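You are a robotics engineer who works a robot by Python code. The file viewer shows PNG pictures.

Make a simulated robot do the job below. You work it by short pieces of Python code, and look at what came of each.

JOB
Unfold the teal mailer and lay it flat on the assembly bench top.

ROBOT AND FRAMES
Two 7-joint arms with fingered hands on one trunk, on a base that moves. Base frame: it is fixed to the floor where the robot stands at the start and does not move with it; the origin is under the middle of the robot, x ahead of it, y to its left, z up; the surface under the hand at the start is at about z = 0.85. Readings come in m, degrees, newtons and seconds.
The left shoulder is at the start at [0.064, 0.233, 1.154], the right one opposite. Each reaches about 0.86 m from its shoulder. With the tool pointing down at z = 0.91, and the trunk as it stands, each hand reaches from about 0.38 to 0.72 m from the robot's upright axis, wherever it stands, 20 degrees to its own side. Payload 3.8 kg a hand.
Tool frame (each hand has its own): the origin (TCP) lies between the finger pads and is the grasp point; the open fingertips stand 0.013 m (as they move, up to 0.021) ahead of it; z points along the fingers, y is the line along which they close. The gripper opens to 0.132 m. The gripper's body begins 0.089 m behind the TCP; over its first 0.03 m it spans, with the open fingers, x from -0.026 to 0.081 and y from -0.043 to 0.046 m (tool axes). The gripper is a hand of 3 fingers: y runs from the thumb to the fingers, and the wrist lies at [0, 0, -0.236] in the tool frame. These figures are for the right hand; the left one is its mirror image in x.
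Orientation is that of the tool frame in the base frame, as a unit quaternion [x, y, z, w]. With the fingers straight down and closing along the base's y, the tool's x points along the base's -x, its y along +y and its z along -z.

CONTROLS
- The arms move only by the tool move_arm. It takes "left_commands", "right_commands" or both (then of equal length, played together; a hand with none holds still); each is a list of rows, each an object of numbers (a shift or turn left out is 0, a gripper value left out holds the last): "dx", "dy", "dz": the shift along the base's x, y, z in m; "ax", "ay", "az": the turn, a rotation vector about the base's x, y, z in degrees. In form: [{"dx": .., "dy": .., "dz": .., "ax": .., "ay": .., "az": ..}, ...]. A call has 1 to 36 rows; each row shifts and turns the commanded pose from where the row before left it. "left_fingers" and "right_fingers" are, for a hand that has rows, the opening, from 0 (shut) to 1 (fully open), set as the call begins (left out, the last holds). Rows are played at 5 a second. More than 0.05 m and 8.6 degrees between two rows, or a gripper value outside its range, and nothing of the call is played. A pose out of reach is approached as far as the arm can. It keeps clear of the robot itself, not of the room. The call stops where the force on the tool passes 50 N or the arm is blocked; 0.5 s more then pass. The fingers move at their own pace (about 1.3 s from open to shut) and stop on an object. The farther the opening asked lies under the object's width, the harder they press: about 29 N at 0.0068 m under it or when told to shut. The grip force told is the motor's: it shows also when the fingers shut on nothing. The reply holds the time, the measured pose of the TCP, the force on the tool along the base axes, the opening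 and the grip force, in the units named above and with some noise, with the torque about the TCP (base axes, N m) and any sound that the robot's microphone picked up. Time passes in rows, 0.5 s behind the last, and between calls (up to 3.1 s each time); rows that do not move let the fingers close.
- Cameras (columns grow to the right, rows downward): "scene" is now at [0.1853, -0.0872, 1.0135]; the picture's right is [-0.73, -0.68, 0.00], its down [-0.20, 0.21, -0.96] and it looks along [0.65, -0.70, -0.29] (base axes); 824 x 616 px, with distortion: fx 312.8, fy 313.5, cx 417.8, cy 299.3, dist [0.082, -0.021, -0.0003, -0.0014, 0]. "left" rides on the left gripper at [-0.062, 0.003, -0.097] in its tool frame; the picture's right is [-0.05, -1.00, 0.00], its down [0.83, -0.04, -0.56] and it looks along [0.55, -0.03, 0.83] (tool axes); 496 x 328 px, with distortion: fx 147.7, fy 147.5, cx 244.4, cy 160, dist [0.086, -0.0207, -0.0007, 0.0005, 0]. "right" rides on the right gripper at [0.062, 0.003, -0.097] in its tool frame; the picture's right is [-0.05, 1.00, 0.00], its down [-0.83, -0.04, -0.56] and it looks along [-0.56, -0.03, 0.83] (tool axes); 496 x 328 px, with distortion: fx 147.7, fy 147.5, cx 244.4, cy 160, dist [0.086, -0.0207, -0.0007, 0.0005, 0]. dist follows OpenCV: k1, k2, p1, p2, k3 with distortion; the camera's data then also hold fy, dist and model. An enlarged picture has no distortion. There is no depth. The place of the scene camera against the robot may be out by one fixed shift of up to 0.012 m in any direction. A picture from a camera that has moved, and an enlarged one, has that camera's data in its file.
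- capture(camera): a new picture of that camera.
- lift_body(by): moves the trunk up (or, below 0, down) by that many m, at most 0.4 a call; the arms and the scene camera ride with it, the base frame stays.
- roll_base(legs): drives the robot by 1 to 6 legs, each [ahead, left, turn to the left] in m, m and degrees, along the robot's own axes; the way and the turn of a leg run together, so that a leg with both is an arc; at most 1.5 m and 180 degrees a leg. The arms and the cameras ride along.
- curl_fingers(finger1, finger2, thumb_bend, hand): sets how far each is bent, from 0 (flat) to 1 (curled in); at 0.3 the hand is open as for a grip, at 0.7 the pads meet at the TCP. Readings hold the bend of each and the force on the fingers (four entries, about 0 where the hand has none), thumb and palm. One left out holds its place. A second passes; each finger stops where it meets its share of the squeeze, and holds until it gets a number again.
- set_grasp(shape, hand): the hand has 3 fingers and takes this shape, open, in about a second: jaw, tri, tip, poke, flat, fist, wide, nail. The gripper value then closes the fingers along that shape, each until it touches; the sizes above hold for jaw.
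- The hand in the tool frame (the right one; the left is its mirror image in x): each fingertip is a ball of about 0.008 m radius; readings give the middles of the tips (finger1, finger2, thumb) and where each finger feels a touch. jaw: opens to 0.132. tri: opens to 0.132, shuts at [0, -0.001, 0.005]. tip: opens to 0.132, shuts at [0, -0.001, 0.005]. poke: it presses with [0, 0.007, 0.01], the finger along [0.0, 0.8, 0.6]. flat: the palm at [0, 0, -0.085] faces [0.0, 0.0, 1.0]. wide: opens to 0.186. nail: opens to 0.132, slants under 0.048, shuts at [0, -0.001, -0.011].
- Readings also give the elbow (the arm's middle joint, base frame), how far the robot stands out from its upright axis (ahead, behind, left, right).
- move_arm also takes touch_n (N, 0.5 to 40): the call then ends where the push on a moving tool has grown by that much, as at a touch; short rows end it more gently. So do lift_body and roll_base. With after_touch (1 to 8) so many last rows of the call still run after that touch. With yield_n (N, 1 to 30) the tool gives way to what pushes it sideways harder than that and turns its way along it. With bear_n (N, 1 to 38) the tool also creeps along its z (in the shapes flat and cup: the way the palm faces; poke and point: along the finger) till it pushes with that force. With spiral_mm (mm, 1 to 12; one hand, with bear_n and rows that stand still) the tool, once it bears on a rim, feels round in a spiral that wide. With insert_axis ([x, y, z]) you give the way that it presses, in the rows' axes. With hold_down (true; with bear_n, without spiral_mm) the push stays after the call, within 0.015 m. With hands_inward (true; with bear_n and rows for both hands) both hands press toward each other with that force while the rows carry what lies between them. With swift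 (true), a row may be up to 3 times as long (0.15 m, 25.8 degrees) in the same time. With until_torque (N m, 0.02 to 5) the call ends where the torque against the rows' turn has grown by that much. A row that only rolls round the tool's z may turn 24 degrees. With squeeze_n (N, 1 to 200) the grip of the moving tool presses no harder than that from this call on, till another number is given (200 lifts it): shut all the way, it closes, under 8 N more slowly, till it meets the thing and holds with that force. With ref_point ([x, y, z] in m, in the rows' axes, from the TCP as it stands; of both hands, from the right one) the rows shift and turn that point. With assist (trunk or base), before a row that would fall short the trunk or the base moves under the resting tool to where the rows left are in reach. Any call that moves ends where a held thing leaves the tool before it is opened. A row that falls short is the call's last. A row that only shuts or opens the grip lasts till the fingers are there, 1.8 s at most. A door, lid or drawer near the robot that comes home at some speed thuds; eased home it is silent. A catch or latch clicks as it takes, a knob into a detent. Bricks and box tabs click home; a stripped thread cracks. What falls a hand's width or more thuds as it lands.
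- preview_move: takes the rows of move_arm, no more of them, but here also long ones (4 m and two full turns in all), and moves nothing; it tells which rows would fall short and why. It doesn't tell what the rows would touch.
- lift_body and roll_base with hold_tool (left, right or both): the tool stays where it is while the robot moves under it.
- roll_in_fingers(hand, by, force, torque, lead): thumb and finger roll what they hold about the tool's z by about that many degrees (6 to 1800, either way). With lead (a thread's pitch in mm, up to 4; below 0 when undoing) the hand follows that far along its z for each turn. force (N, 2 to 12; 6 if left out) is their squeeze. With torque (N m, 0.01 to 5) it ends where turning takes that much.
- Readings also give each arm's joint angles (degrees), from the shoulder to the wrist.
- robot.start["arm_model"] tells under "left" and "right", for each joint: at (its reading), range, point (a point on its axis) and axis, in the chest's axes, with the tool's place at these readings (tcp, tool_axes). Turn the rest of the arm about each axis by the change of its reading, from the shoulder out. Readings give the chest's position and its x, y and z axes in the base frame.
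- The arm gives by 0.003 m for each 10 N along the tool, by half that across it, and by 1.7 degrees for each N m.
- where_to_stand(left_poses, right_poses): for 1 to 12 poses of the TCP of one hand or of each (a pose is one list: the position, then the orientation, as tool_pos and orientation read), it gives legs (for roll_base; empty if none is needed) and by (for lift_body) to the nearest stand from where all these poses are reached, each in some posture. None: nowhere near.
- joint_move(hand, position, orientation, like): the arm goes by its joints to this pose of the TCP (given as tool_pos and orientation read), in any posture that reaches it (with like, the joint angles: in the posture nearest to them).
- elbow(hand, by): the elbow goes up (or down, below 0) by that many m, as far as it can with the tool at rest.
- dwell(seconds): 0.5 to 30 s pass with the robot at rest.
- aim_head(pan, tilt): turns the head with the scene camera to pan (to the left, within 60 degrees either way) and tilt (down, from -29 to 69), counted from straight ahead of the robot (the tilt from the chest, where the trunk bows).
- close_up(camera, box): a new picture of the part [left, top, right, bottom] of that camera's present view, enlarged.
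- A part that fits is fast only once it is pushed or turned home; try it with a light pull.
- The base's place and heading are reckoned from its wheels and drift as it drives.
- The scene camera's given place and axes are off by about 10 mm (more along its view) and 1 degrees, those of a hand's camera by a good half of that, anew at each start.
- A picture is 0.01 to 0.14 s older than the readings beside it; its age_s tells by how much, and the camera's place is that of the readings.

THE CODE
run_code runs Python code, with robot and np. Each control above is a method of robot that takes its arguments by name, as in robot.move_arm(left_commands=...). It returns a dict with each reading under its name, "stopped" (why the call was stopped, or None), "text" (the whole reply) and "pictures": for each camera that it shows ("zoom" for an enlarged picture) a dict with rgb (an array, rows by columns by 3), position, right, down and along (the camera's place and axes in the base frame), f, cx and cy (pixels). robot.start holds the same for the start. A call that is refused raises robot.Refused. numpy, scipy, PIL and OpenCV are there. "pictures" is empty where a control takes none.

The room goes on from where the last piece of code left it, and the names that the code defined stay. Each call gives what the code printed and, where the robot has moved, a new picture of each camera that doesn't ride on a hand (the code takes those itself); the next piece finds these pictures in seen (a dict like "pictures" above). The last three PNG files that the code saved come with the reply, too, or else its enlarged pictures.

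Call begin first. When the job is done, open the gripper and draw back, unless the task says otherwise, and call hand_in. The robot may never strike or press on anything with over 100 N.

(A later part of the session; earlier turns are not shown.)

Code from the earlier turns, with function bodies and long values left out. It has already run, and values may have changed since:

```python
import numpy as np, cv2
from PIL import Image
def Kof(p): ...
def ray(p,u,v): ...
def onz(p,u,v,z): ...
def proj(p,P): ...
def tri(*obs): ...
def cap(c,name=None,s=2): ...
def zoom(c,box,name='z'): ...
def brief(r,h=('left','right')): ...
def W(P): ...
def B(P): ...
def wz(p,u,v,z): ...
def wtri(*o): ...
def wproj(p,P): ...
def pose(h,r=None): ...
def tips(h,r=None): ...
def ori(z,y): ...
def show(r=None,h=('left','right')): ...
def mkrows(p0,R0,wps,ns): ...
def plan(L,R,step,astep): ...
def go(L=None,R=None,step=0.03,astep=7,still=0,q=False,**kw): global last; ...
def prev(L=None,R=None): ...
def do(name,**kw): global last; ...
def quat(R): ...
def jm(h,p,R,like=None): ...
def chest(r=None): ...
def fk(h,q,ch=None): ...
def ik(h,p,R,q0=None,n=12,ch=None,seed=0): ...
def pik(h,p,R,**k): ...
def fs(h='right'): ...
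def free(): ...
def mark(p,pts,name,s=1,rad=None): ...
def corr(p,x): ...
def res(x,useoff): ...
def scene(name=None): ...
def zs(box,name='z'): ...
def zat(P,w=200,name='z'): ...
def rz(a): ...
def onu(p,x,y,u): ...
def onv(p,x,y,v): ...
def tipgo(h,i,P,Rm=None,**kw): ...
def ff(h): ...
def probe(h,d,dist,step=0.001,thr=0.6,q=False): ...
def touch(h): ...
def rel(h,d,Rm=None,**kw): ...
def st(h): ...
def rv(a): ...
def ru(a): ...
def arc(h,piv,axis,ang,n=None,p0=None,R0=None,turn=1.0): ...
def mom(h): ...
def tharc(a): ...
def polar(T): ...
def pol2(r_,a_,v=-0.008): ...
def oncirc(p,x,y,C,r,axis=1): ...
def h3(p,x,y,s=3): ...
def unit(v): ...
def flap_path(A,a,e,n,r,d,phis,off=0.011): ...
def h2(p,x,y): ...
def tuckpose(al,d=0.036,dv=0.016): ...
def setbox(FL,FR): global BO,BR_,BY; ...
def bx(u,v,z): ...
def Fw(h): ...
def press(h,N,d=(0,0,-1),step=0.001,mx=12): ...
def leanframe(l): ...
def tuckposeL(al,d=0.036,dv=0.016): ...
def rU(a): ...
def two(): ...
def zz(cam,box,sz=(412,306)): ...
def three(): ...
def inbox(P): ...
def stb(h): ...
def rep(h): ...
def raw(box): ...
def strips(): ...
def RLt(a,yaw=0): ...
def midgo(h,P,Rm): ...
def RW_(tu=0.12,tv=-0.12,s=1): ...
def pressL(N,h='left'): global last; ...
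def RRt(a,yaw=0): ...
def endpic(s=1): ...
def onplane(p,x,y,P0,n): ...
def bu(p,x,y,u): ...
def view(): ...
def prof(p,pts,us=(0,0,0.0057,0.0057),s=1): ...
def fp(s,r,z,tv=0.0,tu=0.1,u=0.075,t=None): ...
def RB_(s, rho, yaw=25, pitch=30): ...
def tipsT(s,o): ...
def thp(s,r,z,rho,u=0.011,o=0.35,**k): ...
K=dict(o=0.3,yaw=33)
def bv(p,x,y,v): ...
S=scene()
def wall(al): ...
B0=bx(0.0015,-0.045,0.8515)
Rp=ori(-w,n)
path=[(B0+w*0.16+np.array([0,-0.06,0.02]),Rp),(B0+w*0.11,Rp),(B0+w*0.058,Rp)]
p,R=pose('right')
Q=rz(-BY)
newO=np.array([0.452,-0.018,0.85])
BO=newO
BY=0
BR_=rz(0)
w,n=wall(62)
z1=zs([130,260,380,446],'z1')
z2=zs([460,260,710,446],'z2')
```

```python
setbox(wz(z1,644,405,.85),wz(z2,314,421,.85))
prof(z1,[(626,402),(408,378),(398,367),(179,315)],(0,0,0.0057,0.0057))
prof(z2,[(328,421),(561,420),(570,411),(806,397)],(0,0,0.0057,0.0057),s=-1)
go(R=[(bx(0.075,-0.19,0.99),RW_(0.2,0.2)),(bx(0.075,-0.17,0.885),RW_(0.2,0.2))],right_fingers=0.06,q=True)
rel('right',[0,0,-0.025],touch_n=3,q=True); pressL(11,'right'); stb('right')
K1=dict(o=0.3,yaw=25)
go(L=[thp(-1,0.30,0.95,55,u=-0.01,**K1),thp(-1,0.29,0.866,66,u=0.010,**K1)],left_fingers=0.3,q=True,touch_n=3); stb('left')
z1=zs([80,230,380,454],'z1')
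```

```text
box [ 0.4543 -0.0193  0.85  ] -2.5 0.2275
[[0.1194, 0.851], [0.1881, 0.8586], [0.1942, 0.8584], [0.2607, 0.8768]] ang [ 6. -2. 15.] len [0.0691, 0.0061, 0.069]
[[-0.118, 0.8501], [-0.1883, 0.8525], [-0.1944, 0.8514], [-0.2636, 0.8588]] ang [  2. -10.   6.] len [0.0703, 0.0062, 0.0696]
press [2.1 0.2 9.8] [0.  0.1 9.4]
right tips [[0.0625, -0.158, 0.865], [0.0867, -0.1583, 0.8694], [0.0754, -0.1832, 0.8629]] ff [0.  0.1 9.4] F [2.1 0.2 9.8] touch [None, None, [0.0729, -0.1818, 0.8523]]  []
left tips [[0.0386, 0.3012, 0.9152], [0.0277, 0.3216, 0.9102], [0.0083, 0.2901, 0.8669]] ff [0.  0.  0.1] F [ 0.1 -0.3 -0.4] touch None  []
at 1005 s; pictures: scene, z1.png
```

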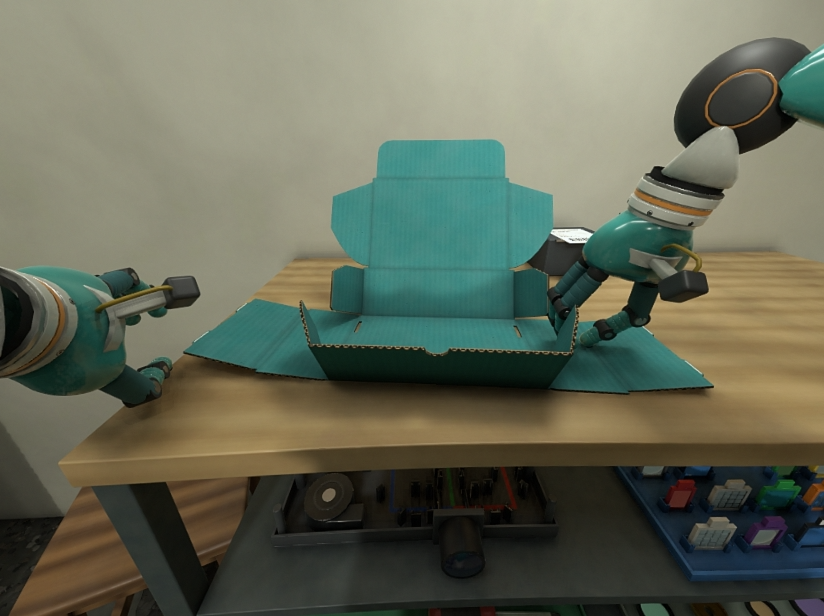

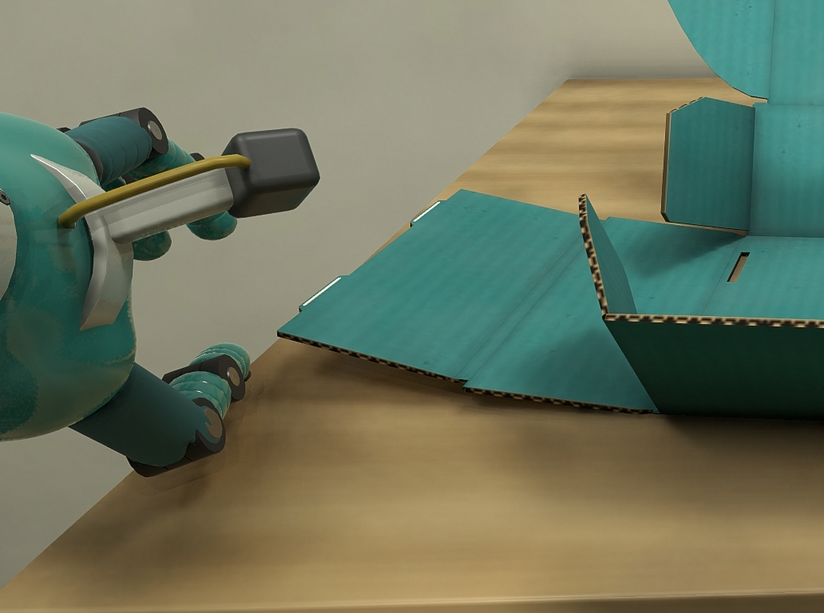

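```python
BO=BO+np.array([0.001,0.002,0])
go(L=[thp(-1,0.275,0.8635,60,u=0.010,**K1),thp(-1,0.235,0.8635,60,u=0.010,**K1),thp(-1,0.202,0.865,52,u=0.010,**K1)],q=True,step=0.007,astep=3,touch_n=4); rep('left')
go(L=thp(-1,0.2,0.866,27,u=0.011,**K1),q=True,astep=3,still=2); rep('left')
z1=zs([130,230,400,431],'z1')
```

```text
left tips [[0.0419, 0.2224, 0.909], [0.0307, 0.2435, 0.9004], [0.0115, 0.2003, 0.8647]] ff [0.  0.3 1. ] F [-0.8  0.1  0.1] touch [None, [0.0368, 0.2458, 0.8926], [0.0081, 0.1954, 0.8733]]  []
   bend [0.58, 0.58, 0.58] rel touch [None, [6.1, 2.3, -7.8], [-3.3, -5.0, 8.6]]
left tips [[0.0401, 0.2391, 0.897], [0.0289, 0.2544, 0.8801], [0.0099, 0.2, 0.8664]] ff [0.  0.6 1.2] F [ 0.  -0.8 -0.6] touch [None, [0.0349, 0.2532, 0.8714], [0.0083, 0.2002, 0.8756]]  []
   bend [0.58, 0.58, 0.58] rel touch [None, [6.0, -1.3, -8.7], [-1.6, 0.1, 9.2]]
at 1011 s; pictures: scene, z1.png
```

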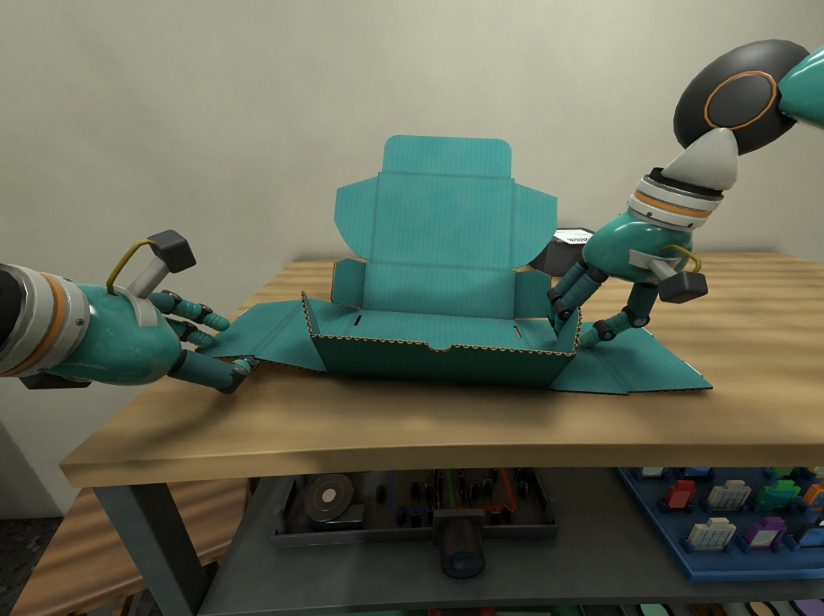

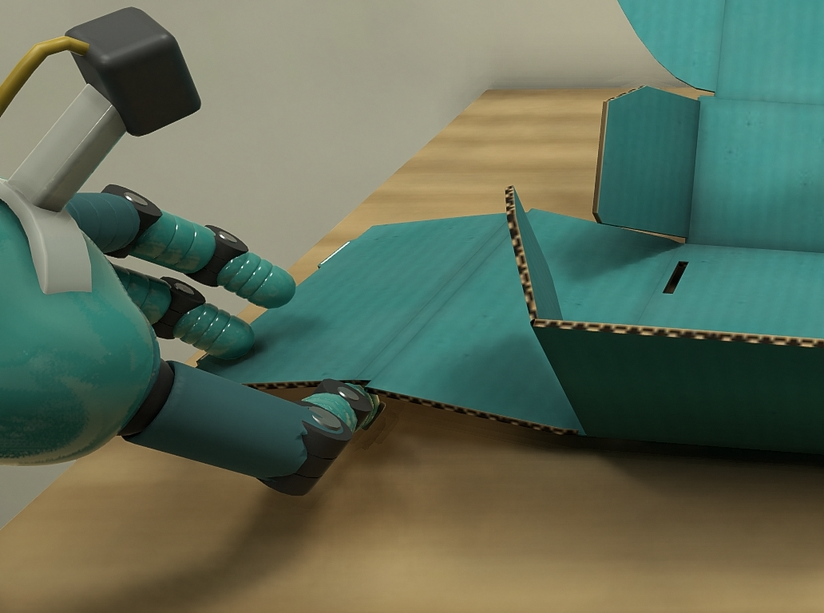

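```python
go(L=thp(-1,0.2,0.867,21,u=0.011,**K1),q=True,astep=3,still=2); rep('left')
z3=zs([130,230,400,431],'z3')
go(L=[thp(-1,0.2,0.865,45,u=0.008,**K),thp(-1,0.17,0.865,45,u=0.005,**K),thp(-1,0.152,0.865,38,u=0.005,**K)],q=True,step=0.005,astep=4,touch_n=5); rep('left')
go(L=[thp(-1,0.152,0.866,22,u=0.005,**K)],q=True,astep=3,still=2); rep('left'); stb('right')
z1=zs([130,230,400,431],'z1')
go(L=[thp(-1,0.155,0.865,36,u=0.005,**K),thp(-1,0.2,0.863,42,u=0.006,**K),thp(-1,0.25,0.863,48,u=0.009,**K),thp(-1,0.29,0.863,48,u=0.006,**K)],q=True,step=0.008,astep=4); rep('left')
go(L=thp(-1,0.31,0.94,45,u=-0.02,**K),q=True)
z2=zs([130,260,380,446],'z2')
```

```text
left tips [[0.0411, 0.243, 0.8943], [0.0299, 0.2565, 0.8759], [0.0109, 0.201, 0.868]] ff [0.1 0.5 1.4] F [-0.2 -0.9 -0.6] touch [None, [0.0365, 0.2554, 0.8679], [0.0091, 0.2016, 0.8769]]  []
   bend [0.58, 0.58, 0.58] rel touch [None, [6.6, -1.1, -8.0], [-1.8, 0.6, 8.9]]
left tips [[0.0412, 0.1812, 0.8987], [0.0309, 0.2007, 0.886], [0.0039, 0.1527, 0.8627]] ff [0.1 0.9 1.9] F [-0.6  2.5  0.1] touch [None, [0.0368, 0.2019, 0.8769], [0.0059, 0.1507, 0.8717]]  []
   bend [0.58, 0.58, 0.59] rel touch [None, [5.9, 1.2, -9.1], [1.9, -2.0, 9.0]]
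left tips [[0.0409, 0.187, 0.8925], [0.0306, 0.2023, 0.875], [0.0035, 0.1493, 0.8661]] ff [0.  2.3 3.3] F [-0.3 -2.2 -0.8] touch [None, [0.0361, 0.2, 0.8663], [0.0047, 0.1506, 0.8734]]  []
   bend [0.58, 0.58, 0.58] rel touch [None, [5.5, -2.3, -8.7], [1.2, 1.2, 7.3]]
right tips [[0.0625, -0.1587, 0.8632], [0.0856, -0.1602, 0.8696], [0.075, -0.1837, 0.8632]] ff [1.2 0.  8.6] F [ 0.1 -0.4  9.4] touch [[0.0504, -0.1418, 0.8862], None, [0.0711, -0.1835, 0.8525]]  []
left tips [[0.0444, 0.3126, 0.9027], [0.0347, 0.3323, 0.8918], [0.0083, 0.2901, 0.8629]] ff [0.1 0.  0.1] F [ 0.8 -0.6 -1.7] touch None  []
   bend [0.58, 0.58, 0.58] rel touch None
at 1025 s; pictures: scene, z3.png, z1.png, z2.png
```

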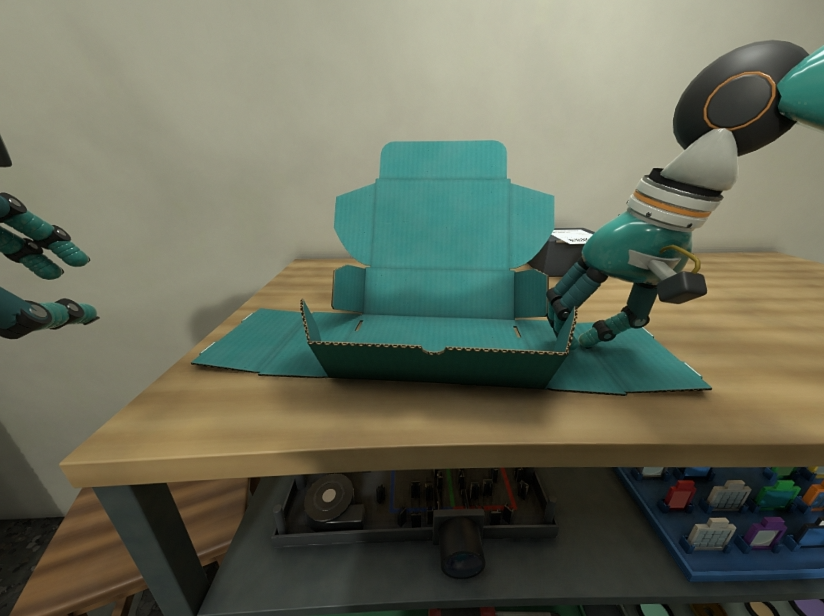

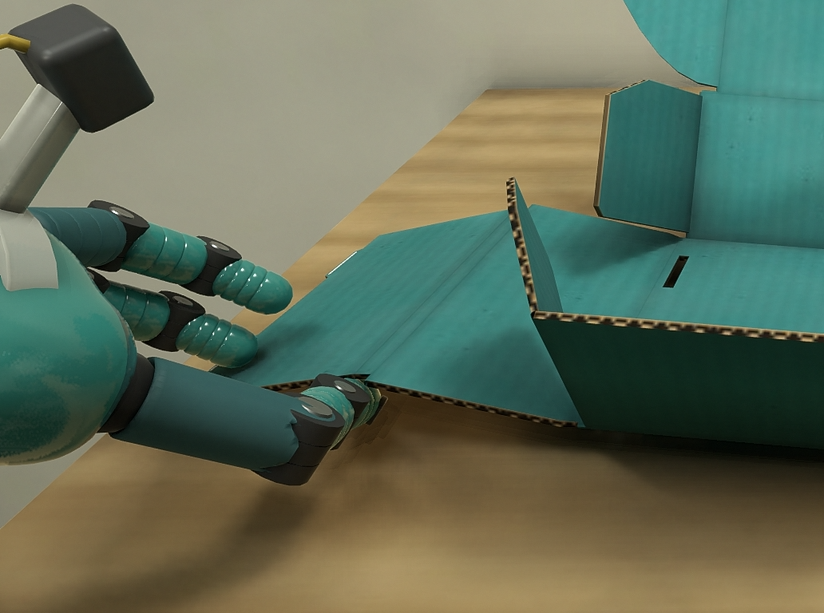

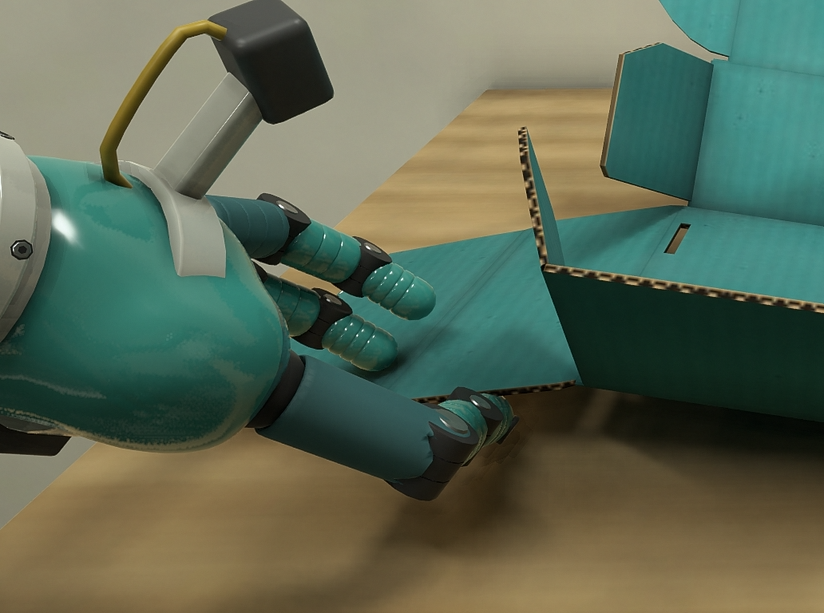

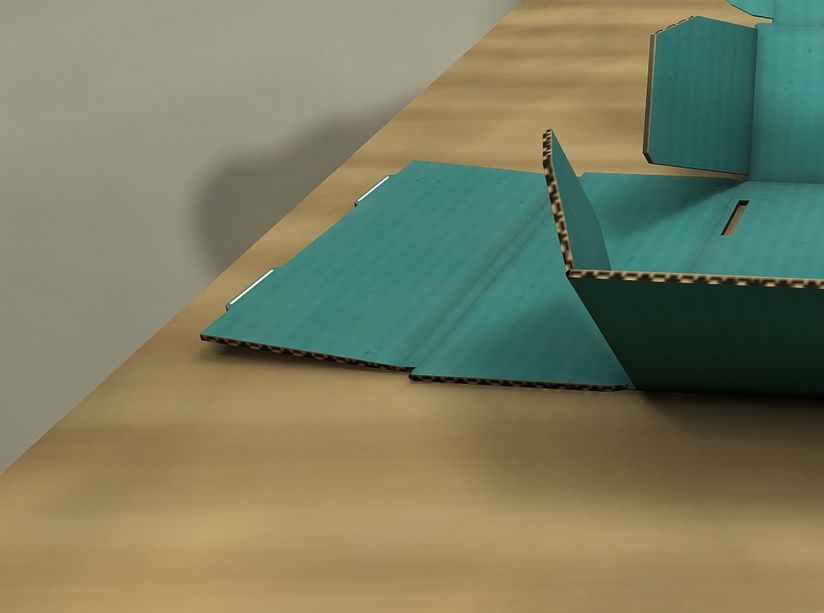

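```python
z1=zs([290,250,450,400],'z1'); z2=zs([460,250,620,400],'z2')
pl=cap('left','l0',2)
```

```text
at 1025 s; pictures: z1.png, z2.png, l0.png
```

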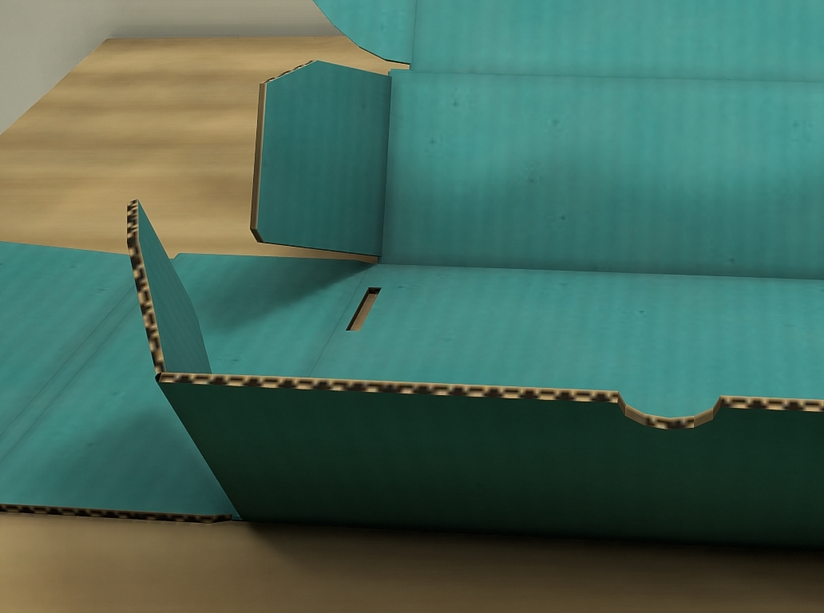

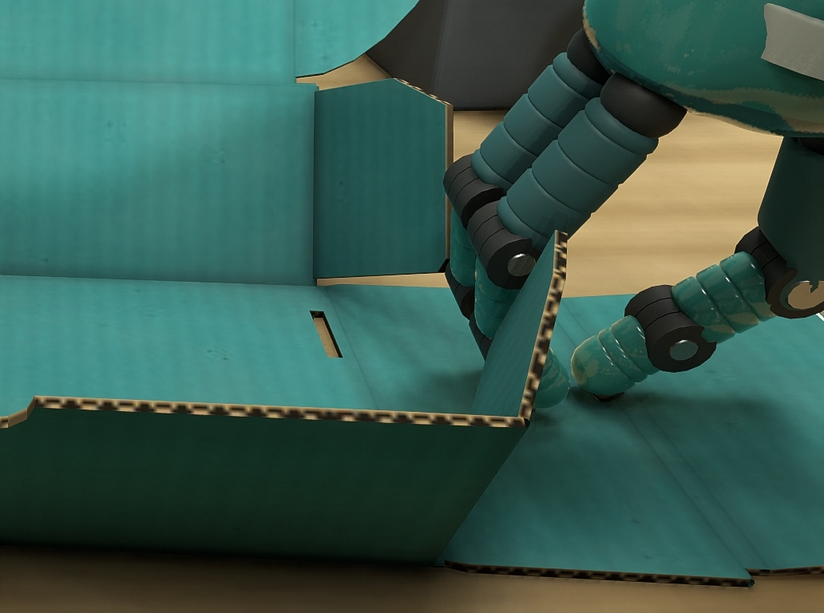

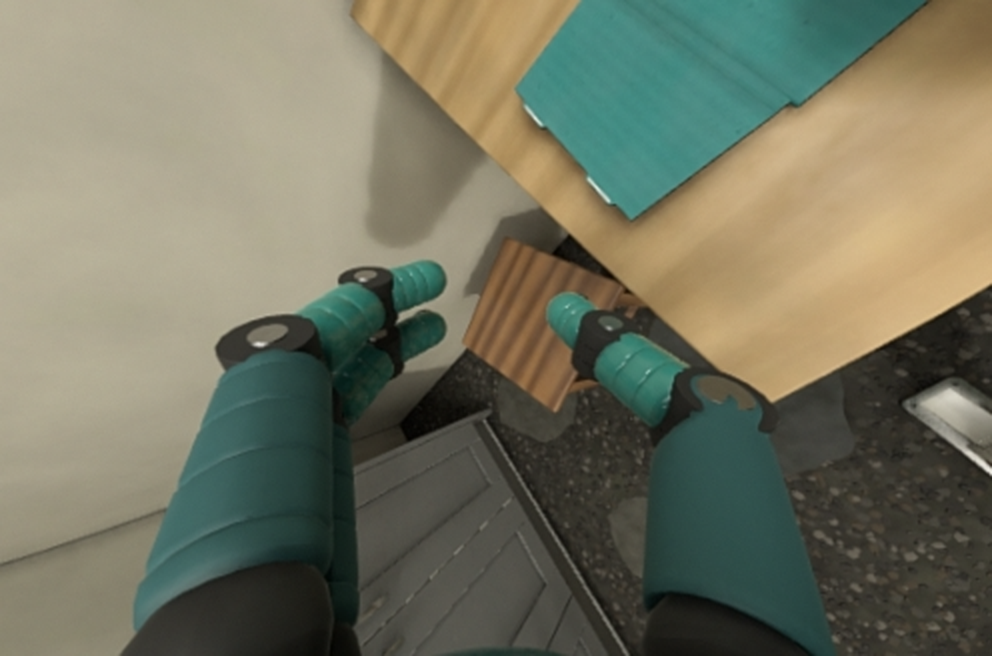

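```python
setbox(wz(z1,236,521,.85),wz(z2,441,566,.85))
print('back base',inbox(wz(z1,381,264,.853)),inbox(wz(z2,316,286,.853)))
def pair(pa,a,pb,b,width):
    best=min(np.arange(0.85,1.02,0.0005),key=lambda z:abs(np.linalg.norm(wz(pa,*a,z)-wz(pb,*b,z))-width))
    return inbox(wz(pa,*a,best))[0],inbox(wz(pb,*b,best))[0]
print('front top',pair(z1,(159,378),z2,(526,423),0.2235))
print('back top',pair(z1,(390,70),z2,(315,85),0.2235))
def ear(p,xy,H,wv,nv,s,h):
    # far-edge point at height h up the wall: solve on plane perpendicular to hinge
    P=onplane(p,*xy,H+wv*h,wv); d=P-(H+wv*h)
    return round(float(np.degrees(np.arctan2(d@nv,d@(-s*BR_[:,1])))),1),round(float(np.linalg.norm(d)),4)
for al in (50,55,60):
    a=np.radians(al); wv=BR_@np.array([np.cos(a),0,np.sin(a)]); nv=BR_@np.array([-np.sin(a),0,np.cos(a)])
    print(al,ear(z1,(261,241),bx(0.146,0.1115,.8515),wv,nv,-1,0.005),ear(z1,(316,61),bx(0.146,0.1115,.8515),wv,nv,-1,0.07),ear(z2,(440,271),bx(0.146,-0.1115,.8515),wv,nv,1,0.005),ear(z2,(392,79),bx(0.146,-0.1115,.8515),wv,nv,1,0.07))
```

```text
box [ 0.4563 -0.0133  0.85  ] -4.9 0.2284
back base [[0.1425 0.1093 0.853 ]] [[ 0.1426 -0.1113  0.853 ]]
front top (array([-0.0331,  0.1121,  0.915 ]), array([-0.0332, -0.1113,  0.915 ]))
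back top (array([0.1847, 0.1115, 0.9125]), array([ 0.1846, -0.1119,  0.9125]))
50 (10.2, 0.0423) (40.2, 0.0324) (9.9, 0.0419) (41.4, 0.0321)
55 (15.9, 0.0417) (40.9, 0.0306) (15.4, 0.0414) (42.3, 0.0304)
60 (39.9, 0.0445) (45.5, 0.0298) (38.6, 0.044) (47.0, 0.0298)
at 1025 s; pictures: none, as the robot has not moved
```

```python
def earP(s,psi,al,back=True,h=0.033,R=0.043,off=0.0105):
    a=np.radians(al);d=1 if back else -1
    wv=BR_@np.array([d*np.cos(a),0,np.sin(a)]); nv=BR_@np.array([-d*np.sin(a),0,np.cos(a)]); out=-s*BR_[:,1]
    H=bx(0.145 if back else 0.0015,-s*0.1115,0.8515); q=np.radians(psi)
    return H+h*wv+R*(np.cos(q)*out+np.sin(q)*nv)+off*(-np.sin(q)*out+np.cos(q)*nv)
def thb(s,P,Rm,o=0.6): return (P-Rm@tipsT(s,o)[2],Rm)
pressL(17,'right')
Re=RB_(-1,20,yaw=0,pitch=45)
P0=earP(-1,75,57)
go(L=[thb(-1,P0+np.array([-0.02,0.05,0.09]),Re),thb(-1,P0+np.array([-0.01,0,0.06]),Re)],left_fingers=0.6,q=True)
go(L=thb(-1,P0,Re),q=True,touch_n=3); rep('left')
for psi in (45,20,0,-12):
    go(L=thb(-1,earP(-1,psi,57),Re),step=0.006,q=True); rep('left')
z1=zs([250,130,560,400],'z1'); pl=cap('left','l0',2)
```

```text
press [ 0.2 -0.1 15. ] [ 1.  0. 14.]
left tips [[0.1366, 0.2043, 0.9432], [0.1197, 0.2101, 0.9266], [0.1273, 0.1164, 0.9035]] ff [0. 0. 0.] F [0.4 1.  0.4] touch None  []
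   bend [0.46, 0.46, 0.47] rel touch None
left tips [[0.1398, 0.2193, 0.9399], [0.123, 0.2252, 0.9233], [0.1299, 0.1317, 0.8994]] ff [0.  0.  0.4] F [-0.5 -1.2  0. ] touch [None, None, [0.1346, 0.1389, 0.8972]]  []
   bend [0.46, 0.46, 0.47] rel touch [None, None, [4.7, 7.2, -2.2]]
left tips [[0.153, 0.2358, 0.9347], [0.1362, 0.2417, 0.9181], [0.1443, 0.1495, 0.8925]] ff [0.1 0.1 0.3] F [-0.6 -0.2  0.9] touch None  []
   bend [0.46, 0.46, 0.46] rel touch None
left tips [[0.1633, 0.2412, 0.9237], [0.1464, 0.2469, 0.907], [0.1537, 0.1529, 0.8834]] ff [0.  0.  0.6] F [ 0.  -0.4  0.4] touch [None, None, [0.1638, 0.1494, 0.8788]]  []
   bend [0.46, 0.46, 0.46] rel touch [None, None, [10.1, -3.5, -4.6]]
left tips [[0.1717, 0.2439, 0.9214], [0.1549, 0.2496, 0.9047], [0.1626, 0.1565, 0.882]] ff [0.  0.  1.6] F [-1.  -0.8 -0.2] touch [None, None, [0.1723, 0.1525, 0.8773]]  []
   bend [0.46, 0.46, 0.46] rel touch [None, None, [9.7, -4.0, -4.7]]
at 1038 s; pictures: scene, z1.png, l0.png
```

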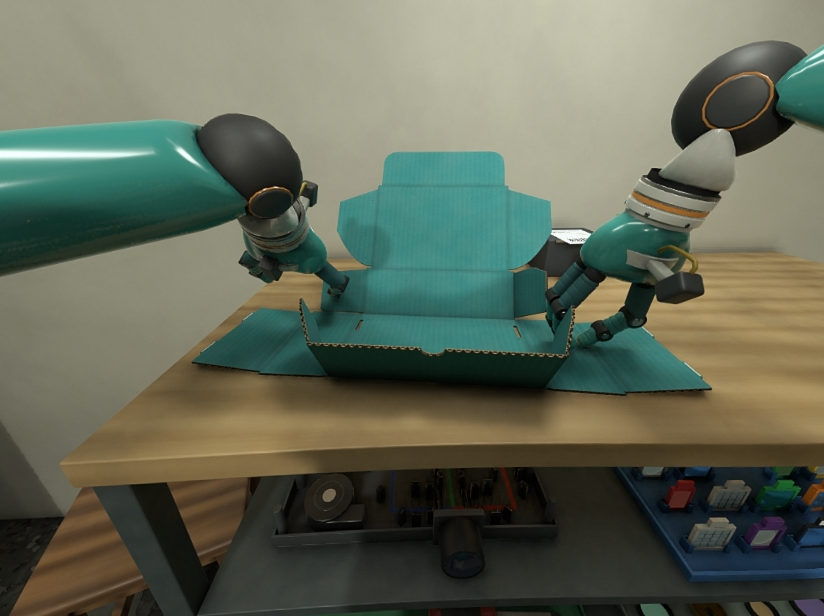

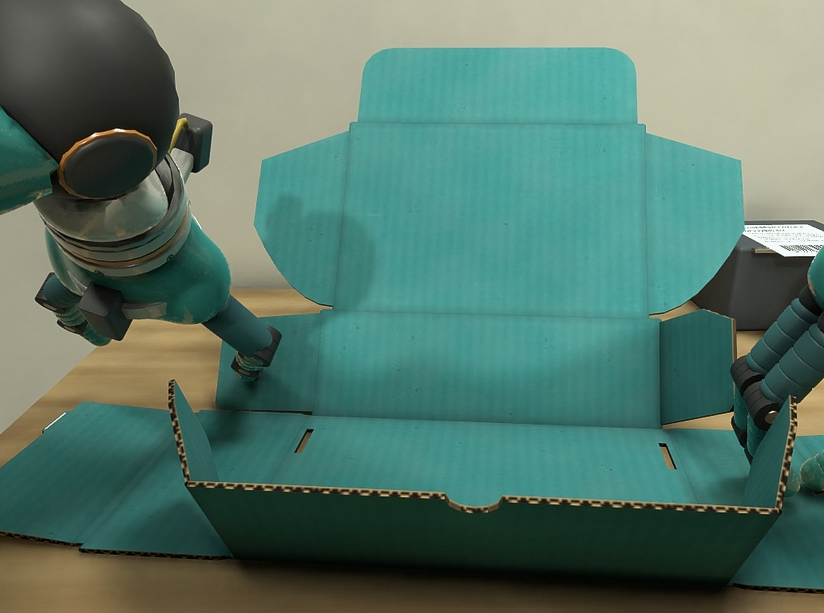

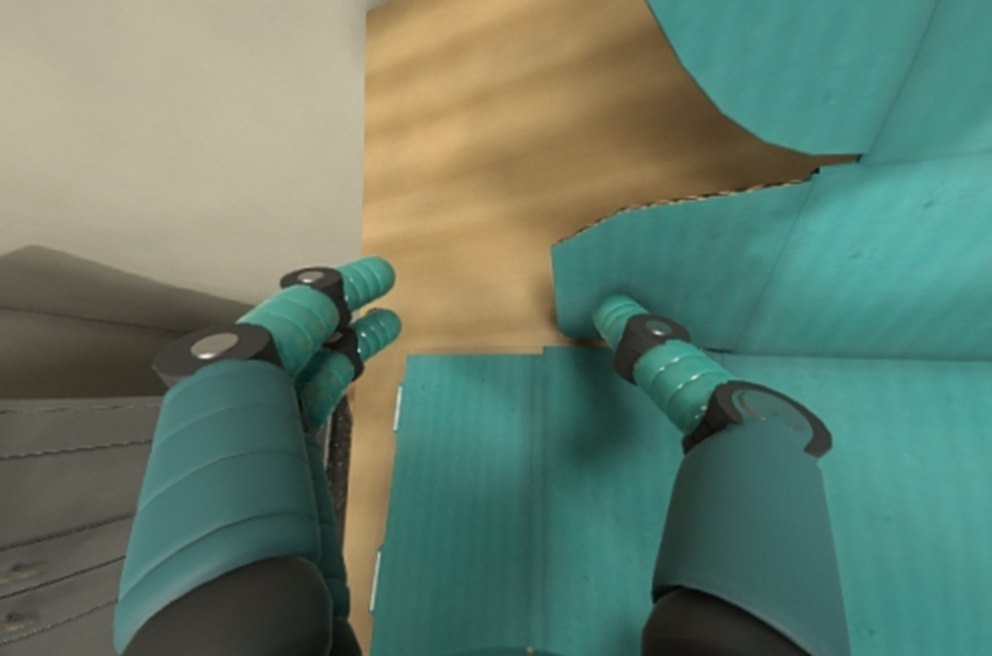

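```python
go(L=thb(-1,bx(0.150,0.157,0.872),Re),step=0.005,q=True); rep('left')
ims=[]
for u_ in (0.157,0.163,0.169):
    go(L=thb(-1,bx(u_,0.157,0.866),Re),step=0.004,q=True,still=1); rep('left')
    ims.append(robot.close_up(camera='left',box=[250,50,496,213])['pictures']['zoom']['rgb'])
    if ff('left')[2]>5: break
Image.fromarray(np.vstack(ims)).save('st.png')
z1=zs([250,130,560,400],'z1')
```

```text
left tips [[0.1586, 0.2445, 0.9113], [0.1419, 0.2504, 0.8946], [0.1495, 0.157, 0.8699]] ff [0.1 0.  0.3] F [-1.2 -0.1 -0.1] touch [None, None, [0.159, 0.1537, 0.8656]]  []
   bend [0.46, 0.46, 0.46] rel touch [None, None, [9.5, -3.3, -4.3]]
left tips [[0.1678, 0.2437, 0.9074], [0.151, 0.2497, 0.8908], [0.157, 0.1557, 0.8663]] ff [0.  0.1 4.5] F [-2.1  0.1  4.2] touch [None, None, [0.1676, 0.1529, 0.8627]]  []
   bend [0.46, 0.46, 0.46] rel touch [None, None, [10.6, -2.7, -3.6]]
left tips [[0.1739, 0.2448, 0.9077], [0.1571, 0.2507, 0.891], [0.1632, 0.1564, 0.8674]] ff [0. 0. 4.] F [-2.5 -1.4  3.1] touch [None, None, [0.1731, 0.1515, 0.8634]]  []
   bend [0.46, 0.46, 0.46] rel touch [None, None, [9.8, -4.9, -4.0]]
left tips [[0.1783, 0.2435, 0.9068], [0.1615, 0.2495, 0.8902], [0.1691, 0.1566, 0.8662]] ff [0.  0.  4.8] F [-4.3 -1.7  4.4] touch [None, None, [0.1791, 0.1518, 0.8621]]  []
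   bend [0.46, 0.46, 0.46] rel touch [None, None, [10.0, -4.8, -4.1]]
at 1042 s; pictures: scene, st.png, z1.png
```

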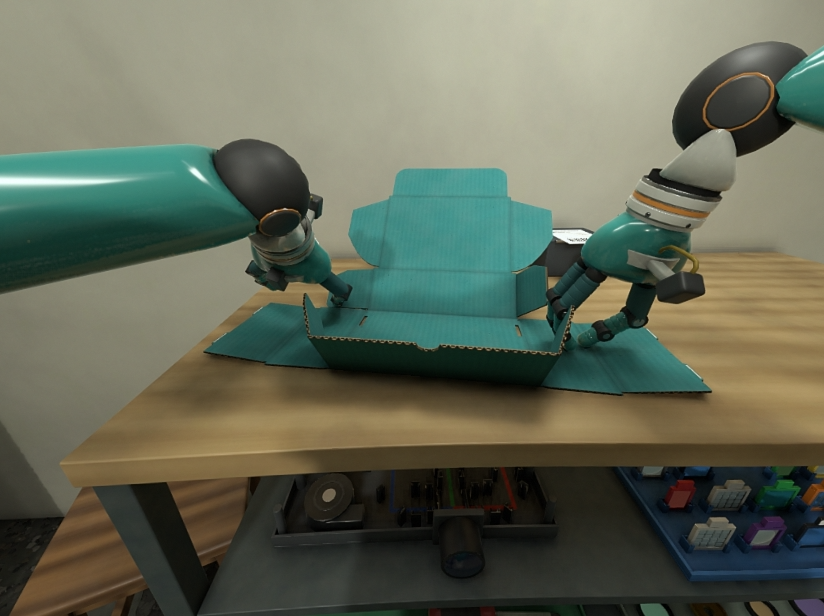

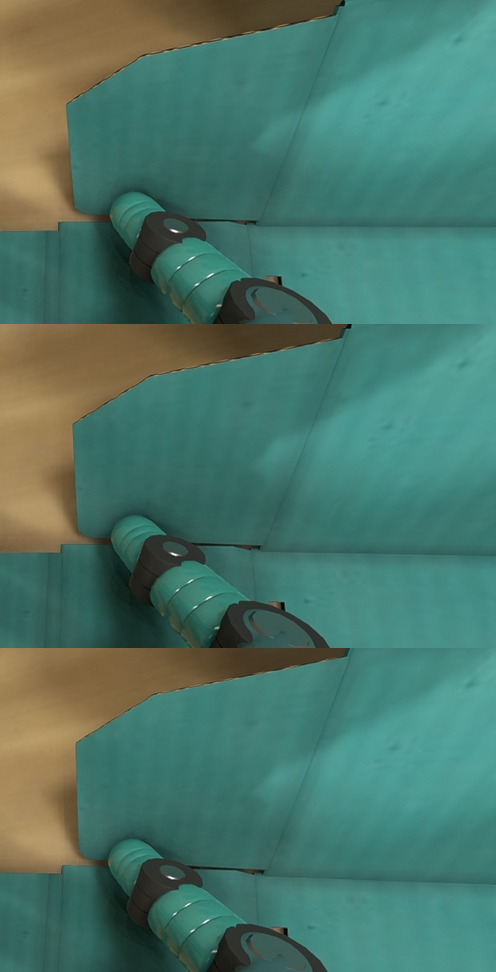

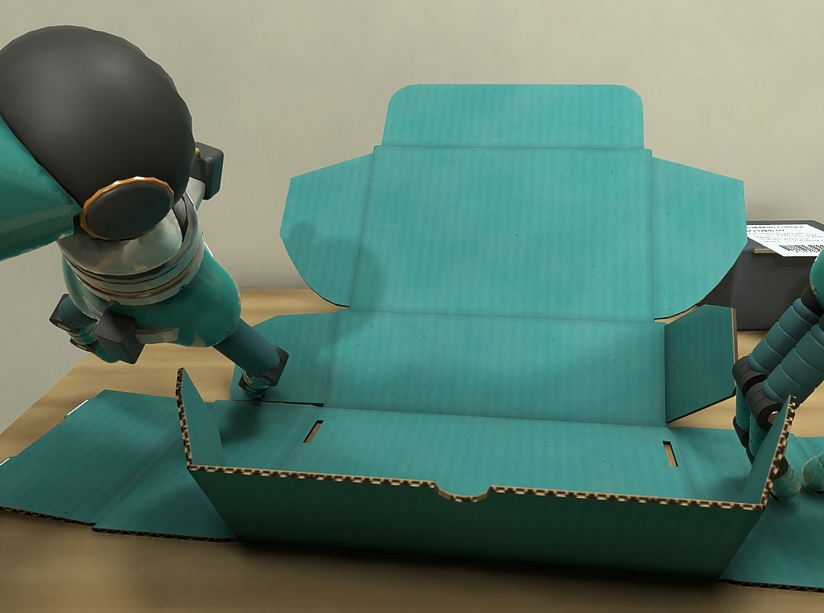

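```python
go(L=[thb(-1,bx(0.14,0.157,0.885),Re),thb(-1,bx(0.10,0.2,0.97),Re),thb(-1,bx(0.05,0.26,0.99),Re)],step=0.012,q=True)
last=robot.move_arm(right_commands=[dict(dz=0.01)]*2)
go(R=(bx(0.06,-0.24,1.0),RW_(0.2,0.2)),q=True)
z1=zs([290,250,450,400],'z1'); z2=zs([460,250,620,400],'z2')
```

```text
at 1050 s; pictures: scene, z1.png, z2.png
```

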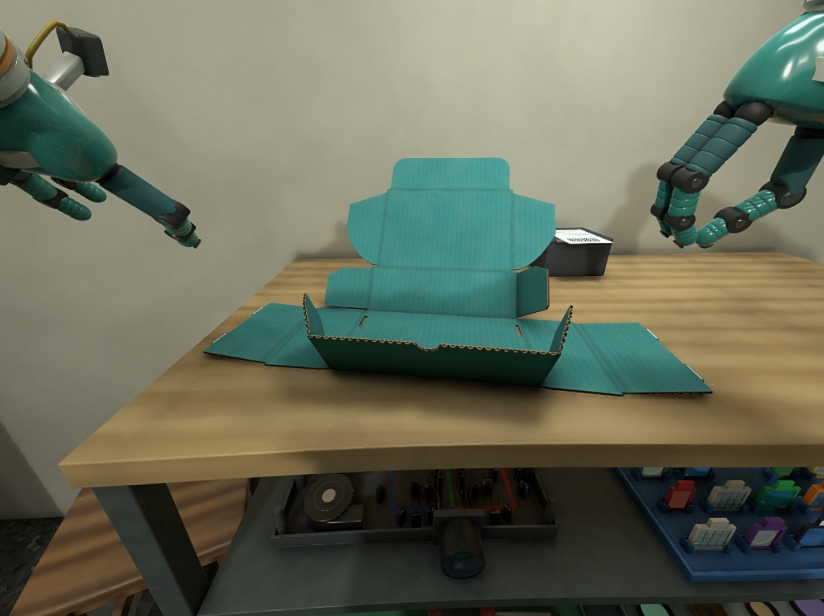

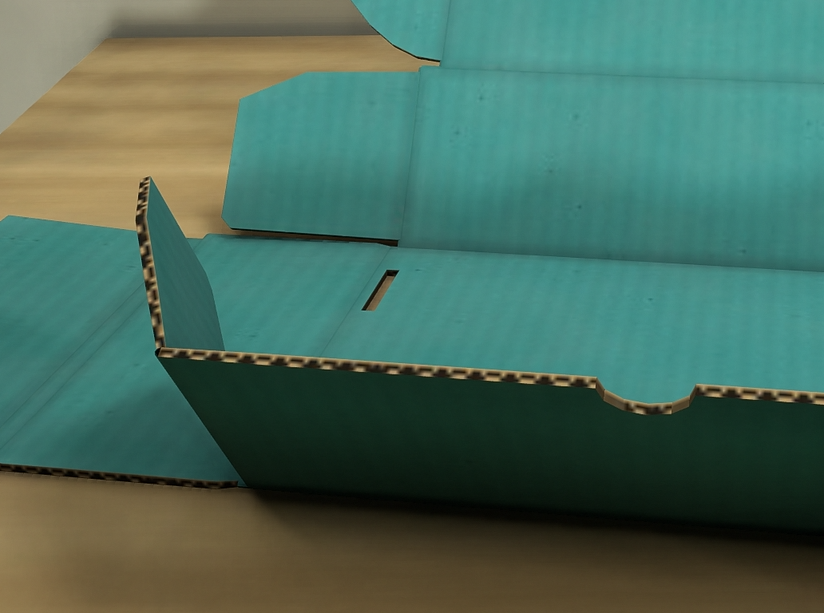

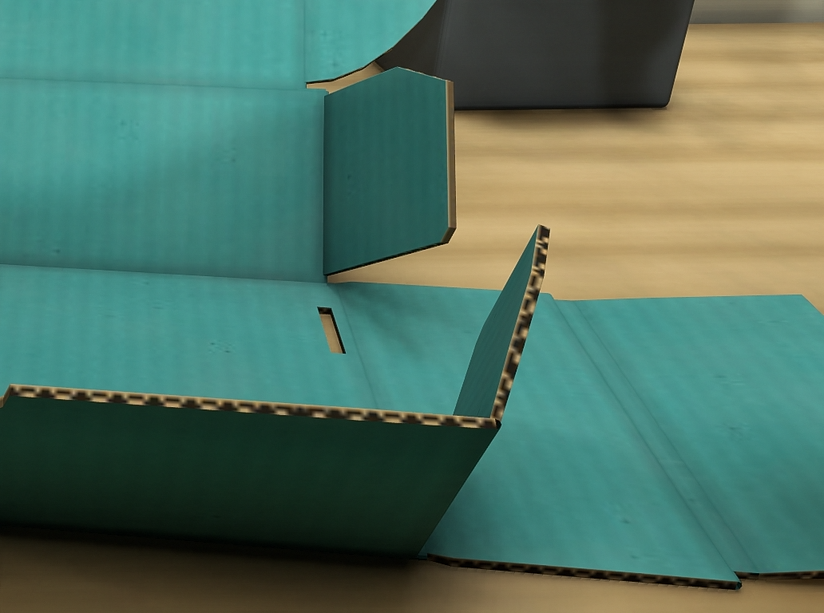

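```python
setbox(wz(z1,242,488,.85),wz(z2,422,557,.85))
print('back base',inbox(wz(z1,400,246,.853)),inbox(wz(z2,326,282,.853)))
fb=pair(z1,(420,67),z2,(326,91),0.2235); print('back top',fb,'front top',pair(z1,(159,353),z2,(499,425),0.2235))
go(L=(bx(0.13,0.17,1.0),RW_(0.25,0.3,-1)),left_fingers=0.8,q=True,still=1)
pl=cap('left','l0',2)
```

```text
box [ 0.4651 -0.0108  0.85  ] -7.6 0.2277
back base [[0.1436 0.109  0.853 ]] [[ 0.1425 -0.1121  0.853 ]]
back top (array([0.1924, 0.1107, 0.9065]), array([ 0.1919, -0.113 ,  0.9065])) front top (array([-0.0351,  0.1118,  0.914 ]), array([-0.0361, -0.1114,  0.914 ]))
at 1055 s; pictures: scene, l0.png
```

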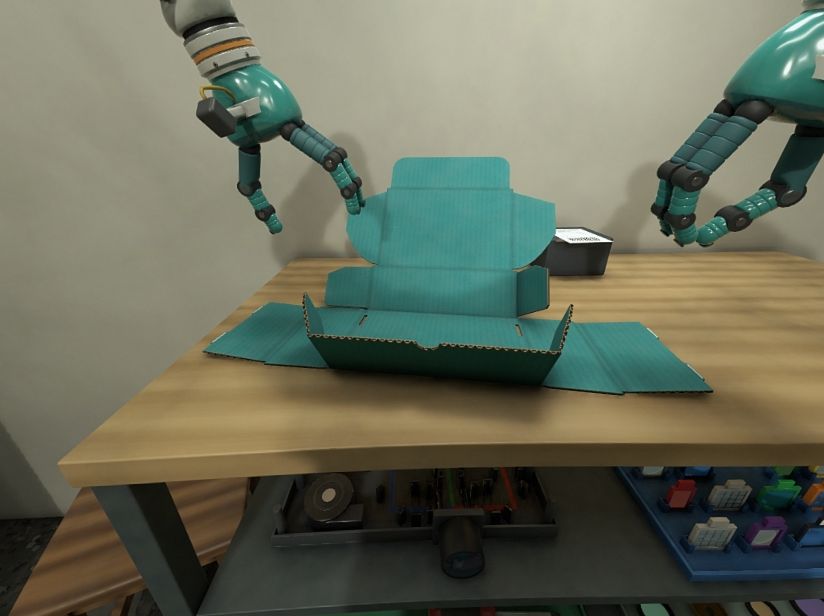

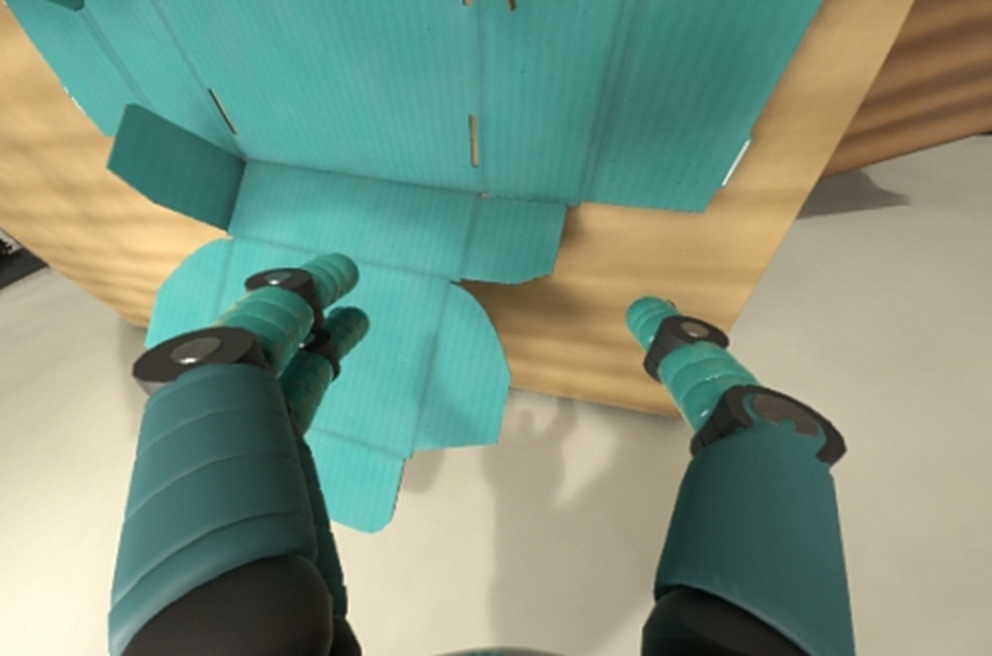

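```python
a=zoom('left',[210,85,300,155],'za')
```

```text
at 1055 s; pictures: za.png
```

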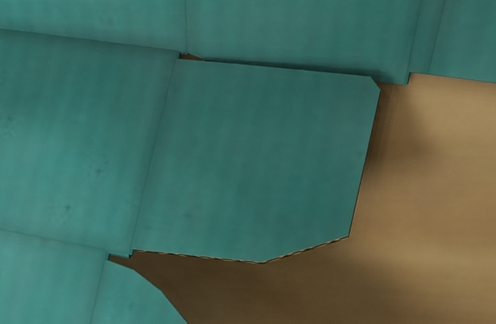

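```python
pts=dict(ht=((419,72),(133,251)),hb=((399,239),(179,59)),A=((308,72),(265,262)),B=((240,100),(349,236)),C=((223,219),(380,91)),D=((231,229),(370,77)))
for k,(p1,p2) in pts.items():
    X,e=wtri((z1,*p1),(a,*p2)); print(k,inbox(X),np.round(e,4))
```

```text
ht [[0.2005 0.1138 0.9014]] [0.0003 0.0003]
hb [[0.1566 0.1145 0.8482]] [0.0015 0.0015]
A [[0.1974 0.1594 0.8998]] [0.0014 0.0014]
B [[0.1881 0.1849 0.8905]] [0.0011 0.0011]
C [[0.1574 0.1849 0.8525]] [0.0016 0.0016]
D [[0.1544 0.1808 0.8498]] [0.0016 0.0016]
at 1055 s; pictures: none, as the robot has not moved
```

```python
go(L=[(bx(0.075,0.2,0.99),RW_(0.2,0.2,-1)),(bx(0.075,0.19,0.885),RW_(0.2,0.2,-1))],left_fingers=0.06,q=True)
rel('left',[0,0,-0.025],touch_n=3,q=True); pressL(17,'left'); stb('left')
Re=RB_(1,20,yaw=0,pitch=45)
P0=earP(1,82,49,R=0.046)
path=[thb(1,P0+np.array([-0.02,-0.05,0.09]),Re),thb(1,P0+np.array([-0.01,0,0.06]),Re)]
go(R=path,right_fingers=0.6,q=True)
go(R=thb(1,P0,Re),q=True,touch_n=3); rep('right')
for psi in (60,40,20,0,-9):
    go(R=thb(1,earP(1,psi,49,R=0.046,h=0.028),Re),step=0.006,q=True); rep('right')
pr=cap('right','r0',2)
```

```text
press [-0.4 -0.3 14.3] [ 0.   0.1 13.5]
left tips [[0.0659, 0.1761, 0.8649], [0.089, 0.1759, 0.8696], [0.0776, 0.2015, 0.8641]] ff [ 0.   0.1 13.5] F [-0.4 -0.3 14.3] touch [None, None, [0.0752, 0.1996, 0.8531]]  []
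right tips [[0.1405, -0.1943, 0.945], [0.1238, -0.2007, 0.9302], [0.1309, -0.1073, 0.9055]] ff [0. 0. 0.] F [ 1.1 -0.8 -0.4] touch None  []
   bend [0.46, 0.46, 0.47] rel touch None
right tips [[0.1379, -0.2118, 0.943], [0.1212, -0.2182, 0.9282], [0.1283, -0.1248, 0.9035]] ff [0.  0.  0.1] F [-0.6 -1.   0.1] touch None  []
   bend [0.46, 0.46, 0.47] rel touch None
right tips [[0.1447, -0.2273, 0.9377], [0.1281, -0.2339, 0.9229], [0.135, -0.14, 0.8969]] ff [0.  0.1 0.5] F [-0.6  0.6 -1. ] touch [None, None, [0.141, -0.1462, 0.8924]]  []
   bend [0.46, 0.46, 0.47] rel touch [None, None, [6.0, -6.2, -4.5]]
right tips [[0.1536, -0.2393, 0.9289], [0.1369, -0.2458, 0.9141], [0.1439, -0.1516, 0.8889]] ff [0.  0.  0.3] F [-0.3  0.3  0.3] touch [None, None, [0.1506, -0.1555, 0.8852]]  []
   bend [0.46, 0.46, 0.46] rel touch [None, None, [6.7, -3.9, -3.7]]
right tips [[0.1627, -0.2427, 0.9194], [0.146, -0.2492, 0.9046], [0.1547, -0.1552, 0.8785]] ff [0.  0.  0.5] F [-0.7  0.   0.3] touch [None, None, [0.1641, -0.1504, 0.8746]]  []
   bend [0.46, 0.46, 0.46] rel touch [None, None, [9.4, 4.8, -3.9]]
right tips [[0.1702, -0.2461, 0.915], [0.1535, -0.2525, 0.9001], [0.1611, -0.1579, 0.8759]] ff [0.1 0.1 2. ] F [-1.8 -0.7  1.8] touch [None, None, [0.1705, -0.155, 0.8713]]  []
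   bend [0.46, 0.46, 0.46] rel touch [None, None, [9.4, 2.9, -4.6]]
at 1079 s; pictures: scene, r0.png
```

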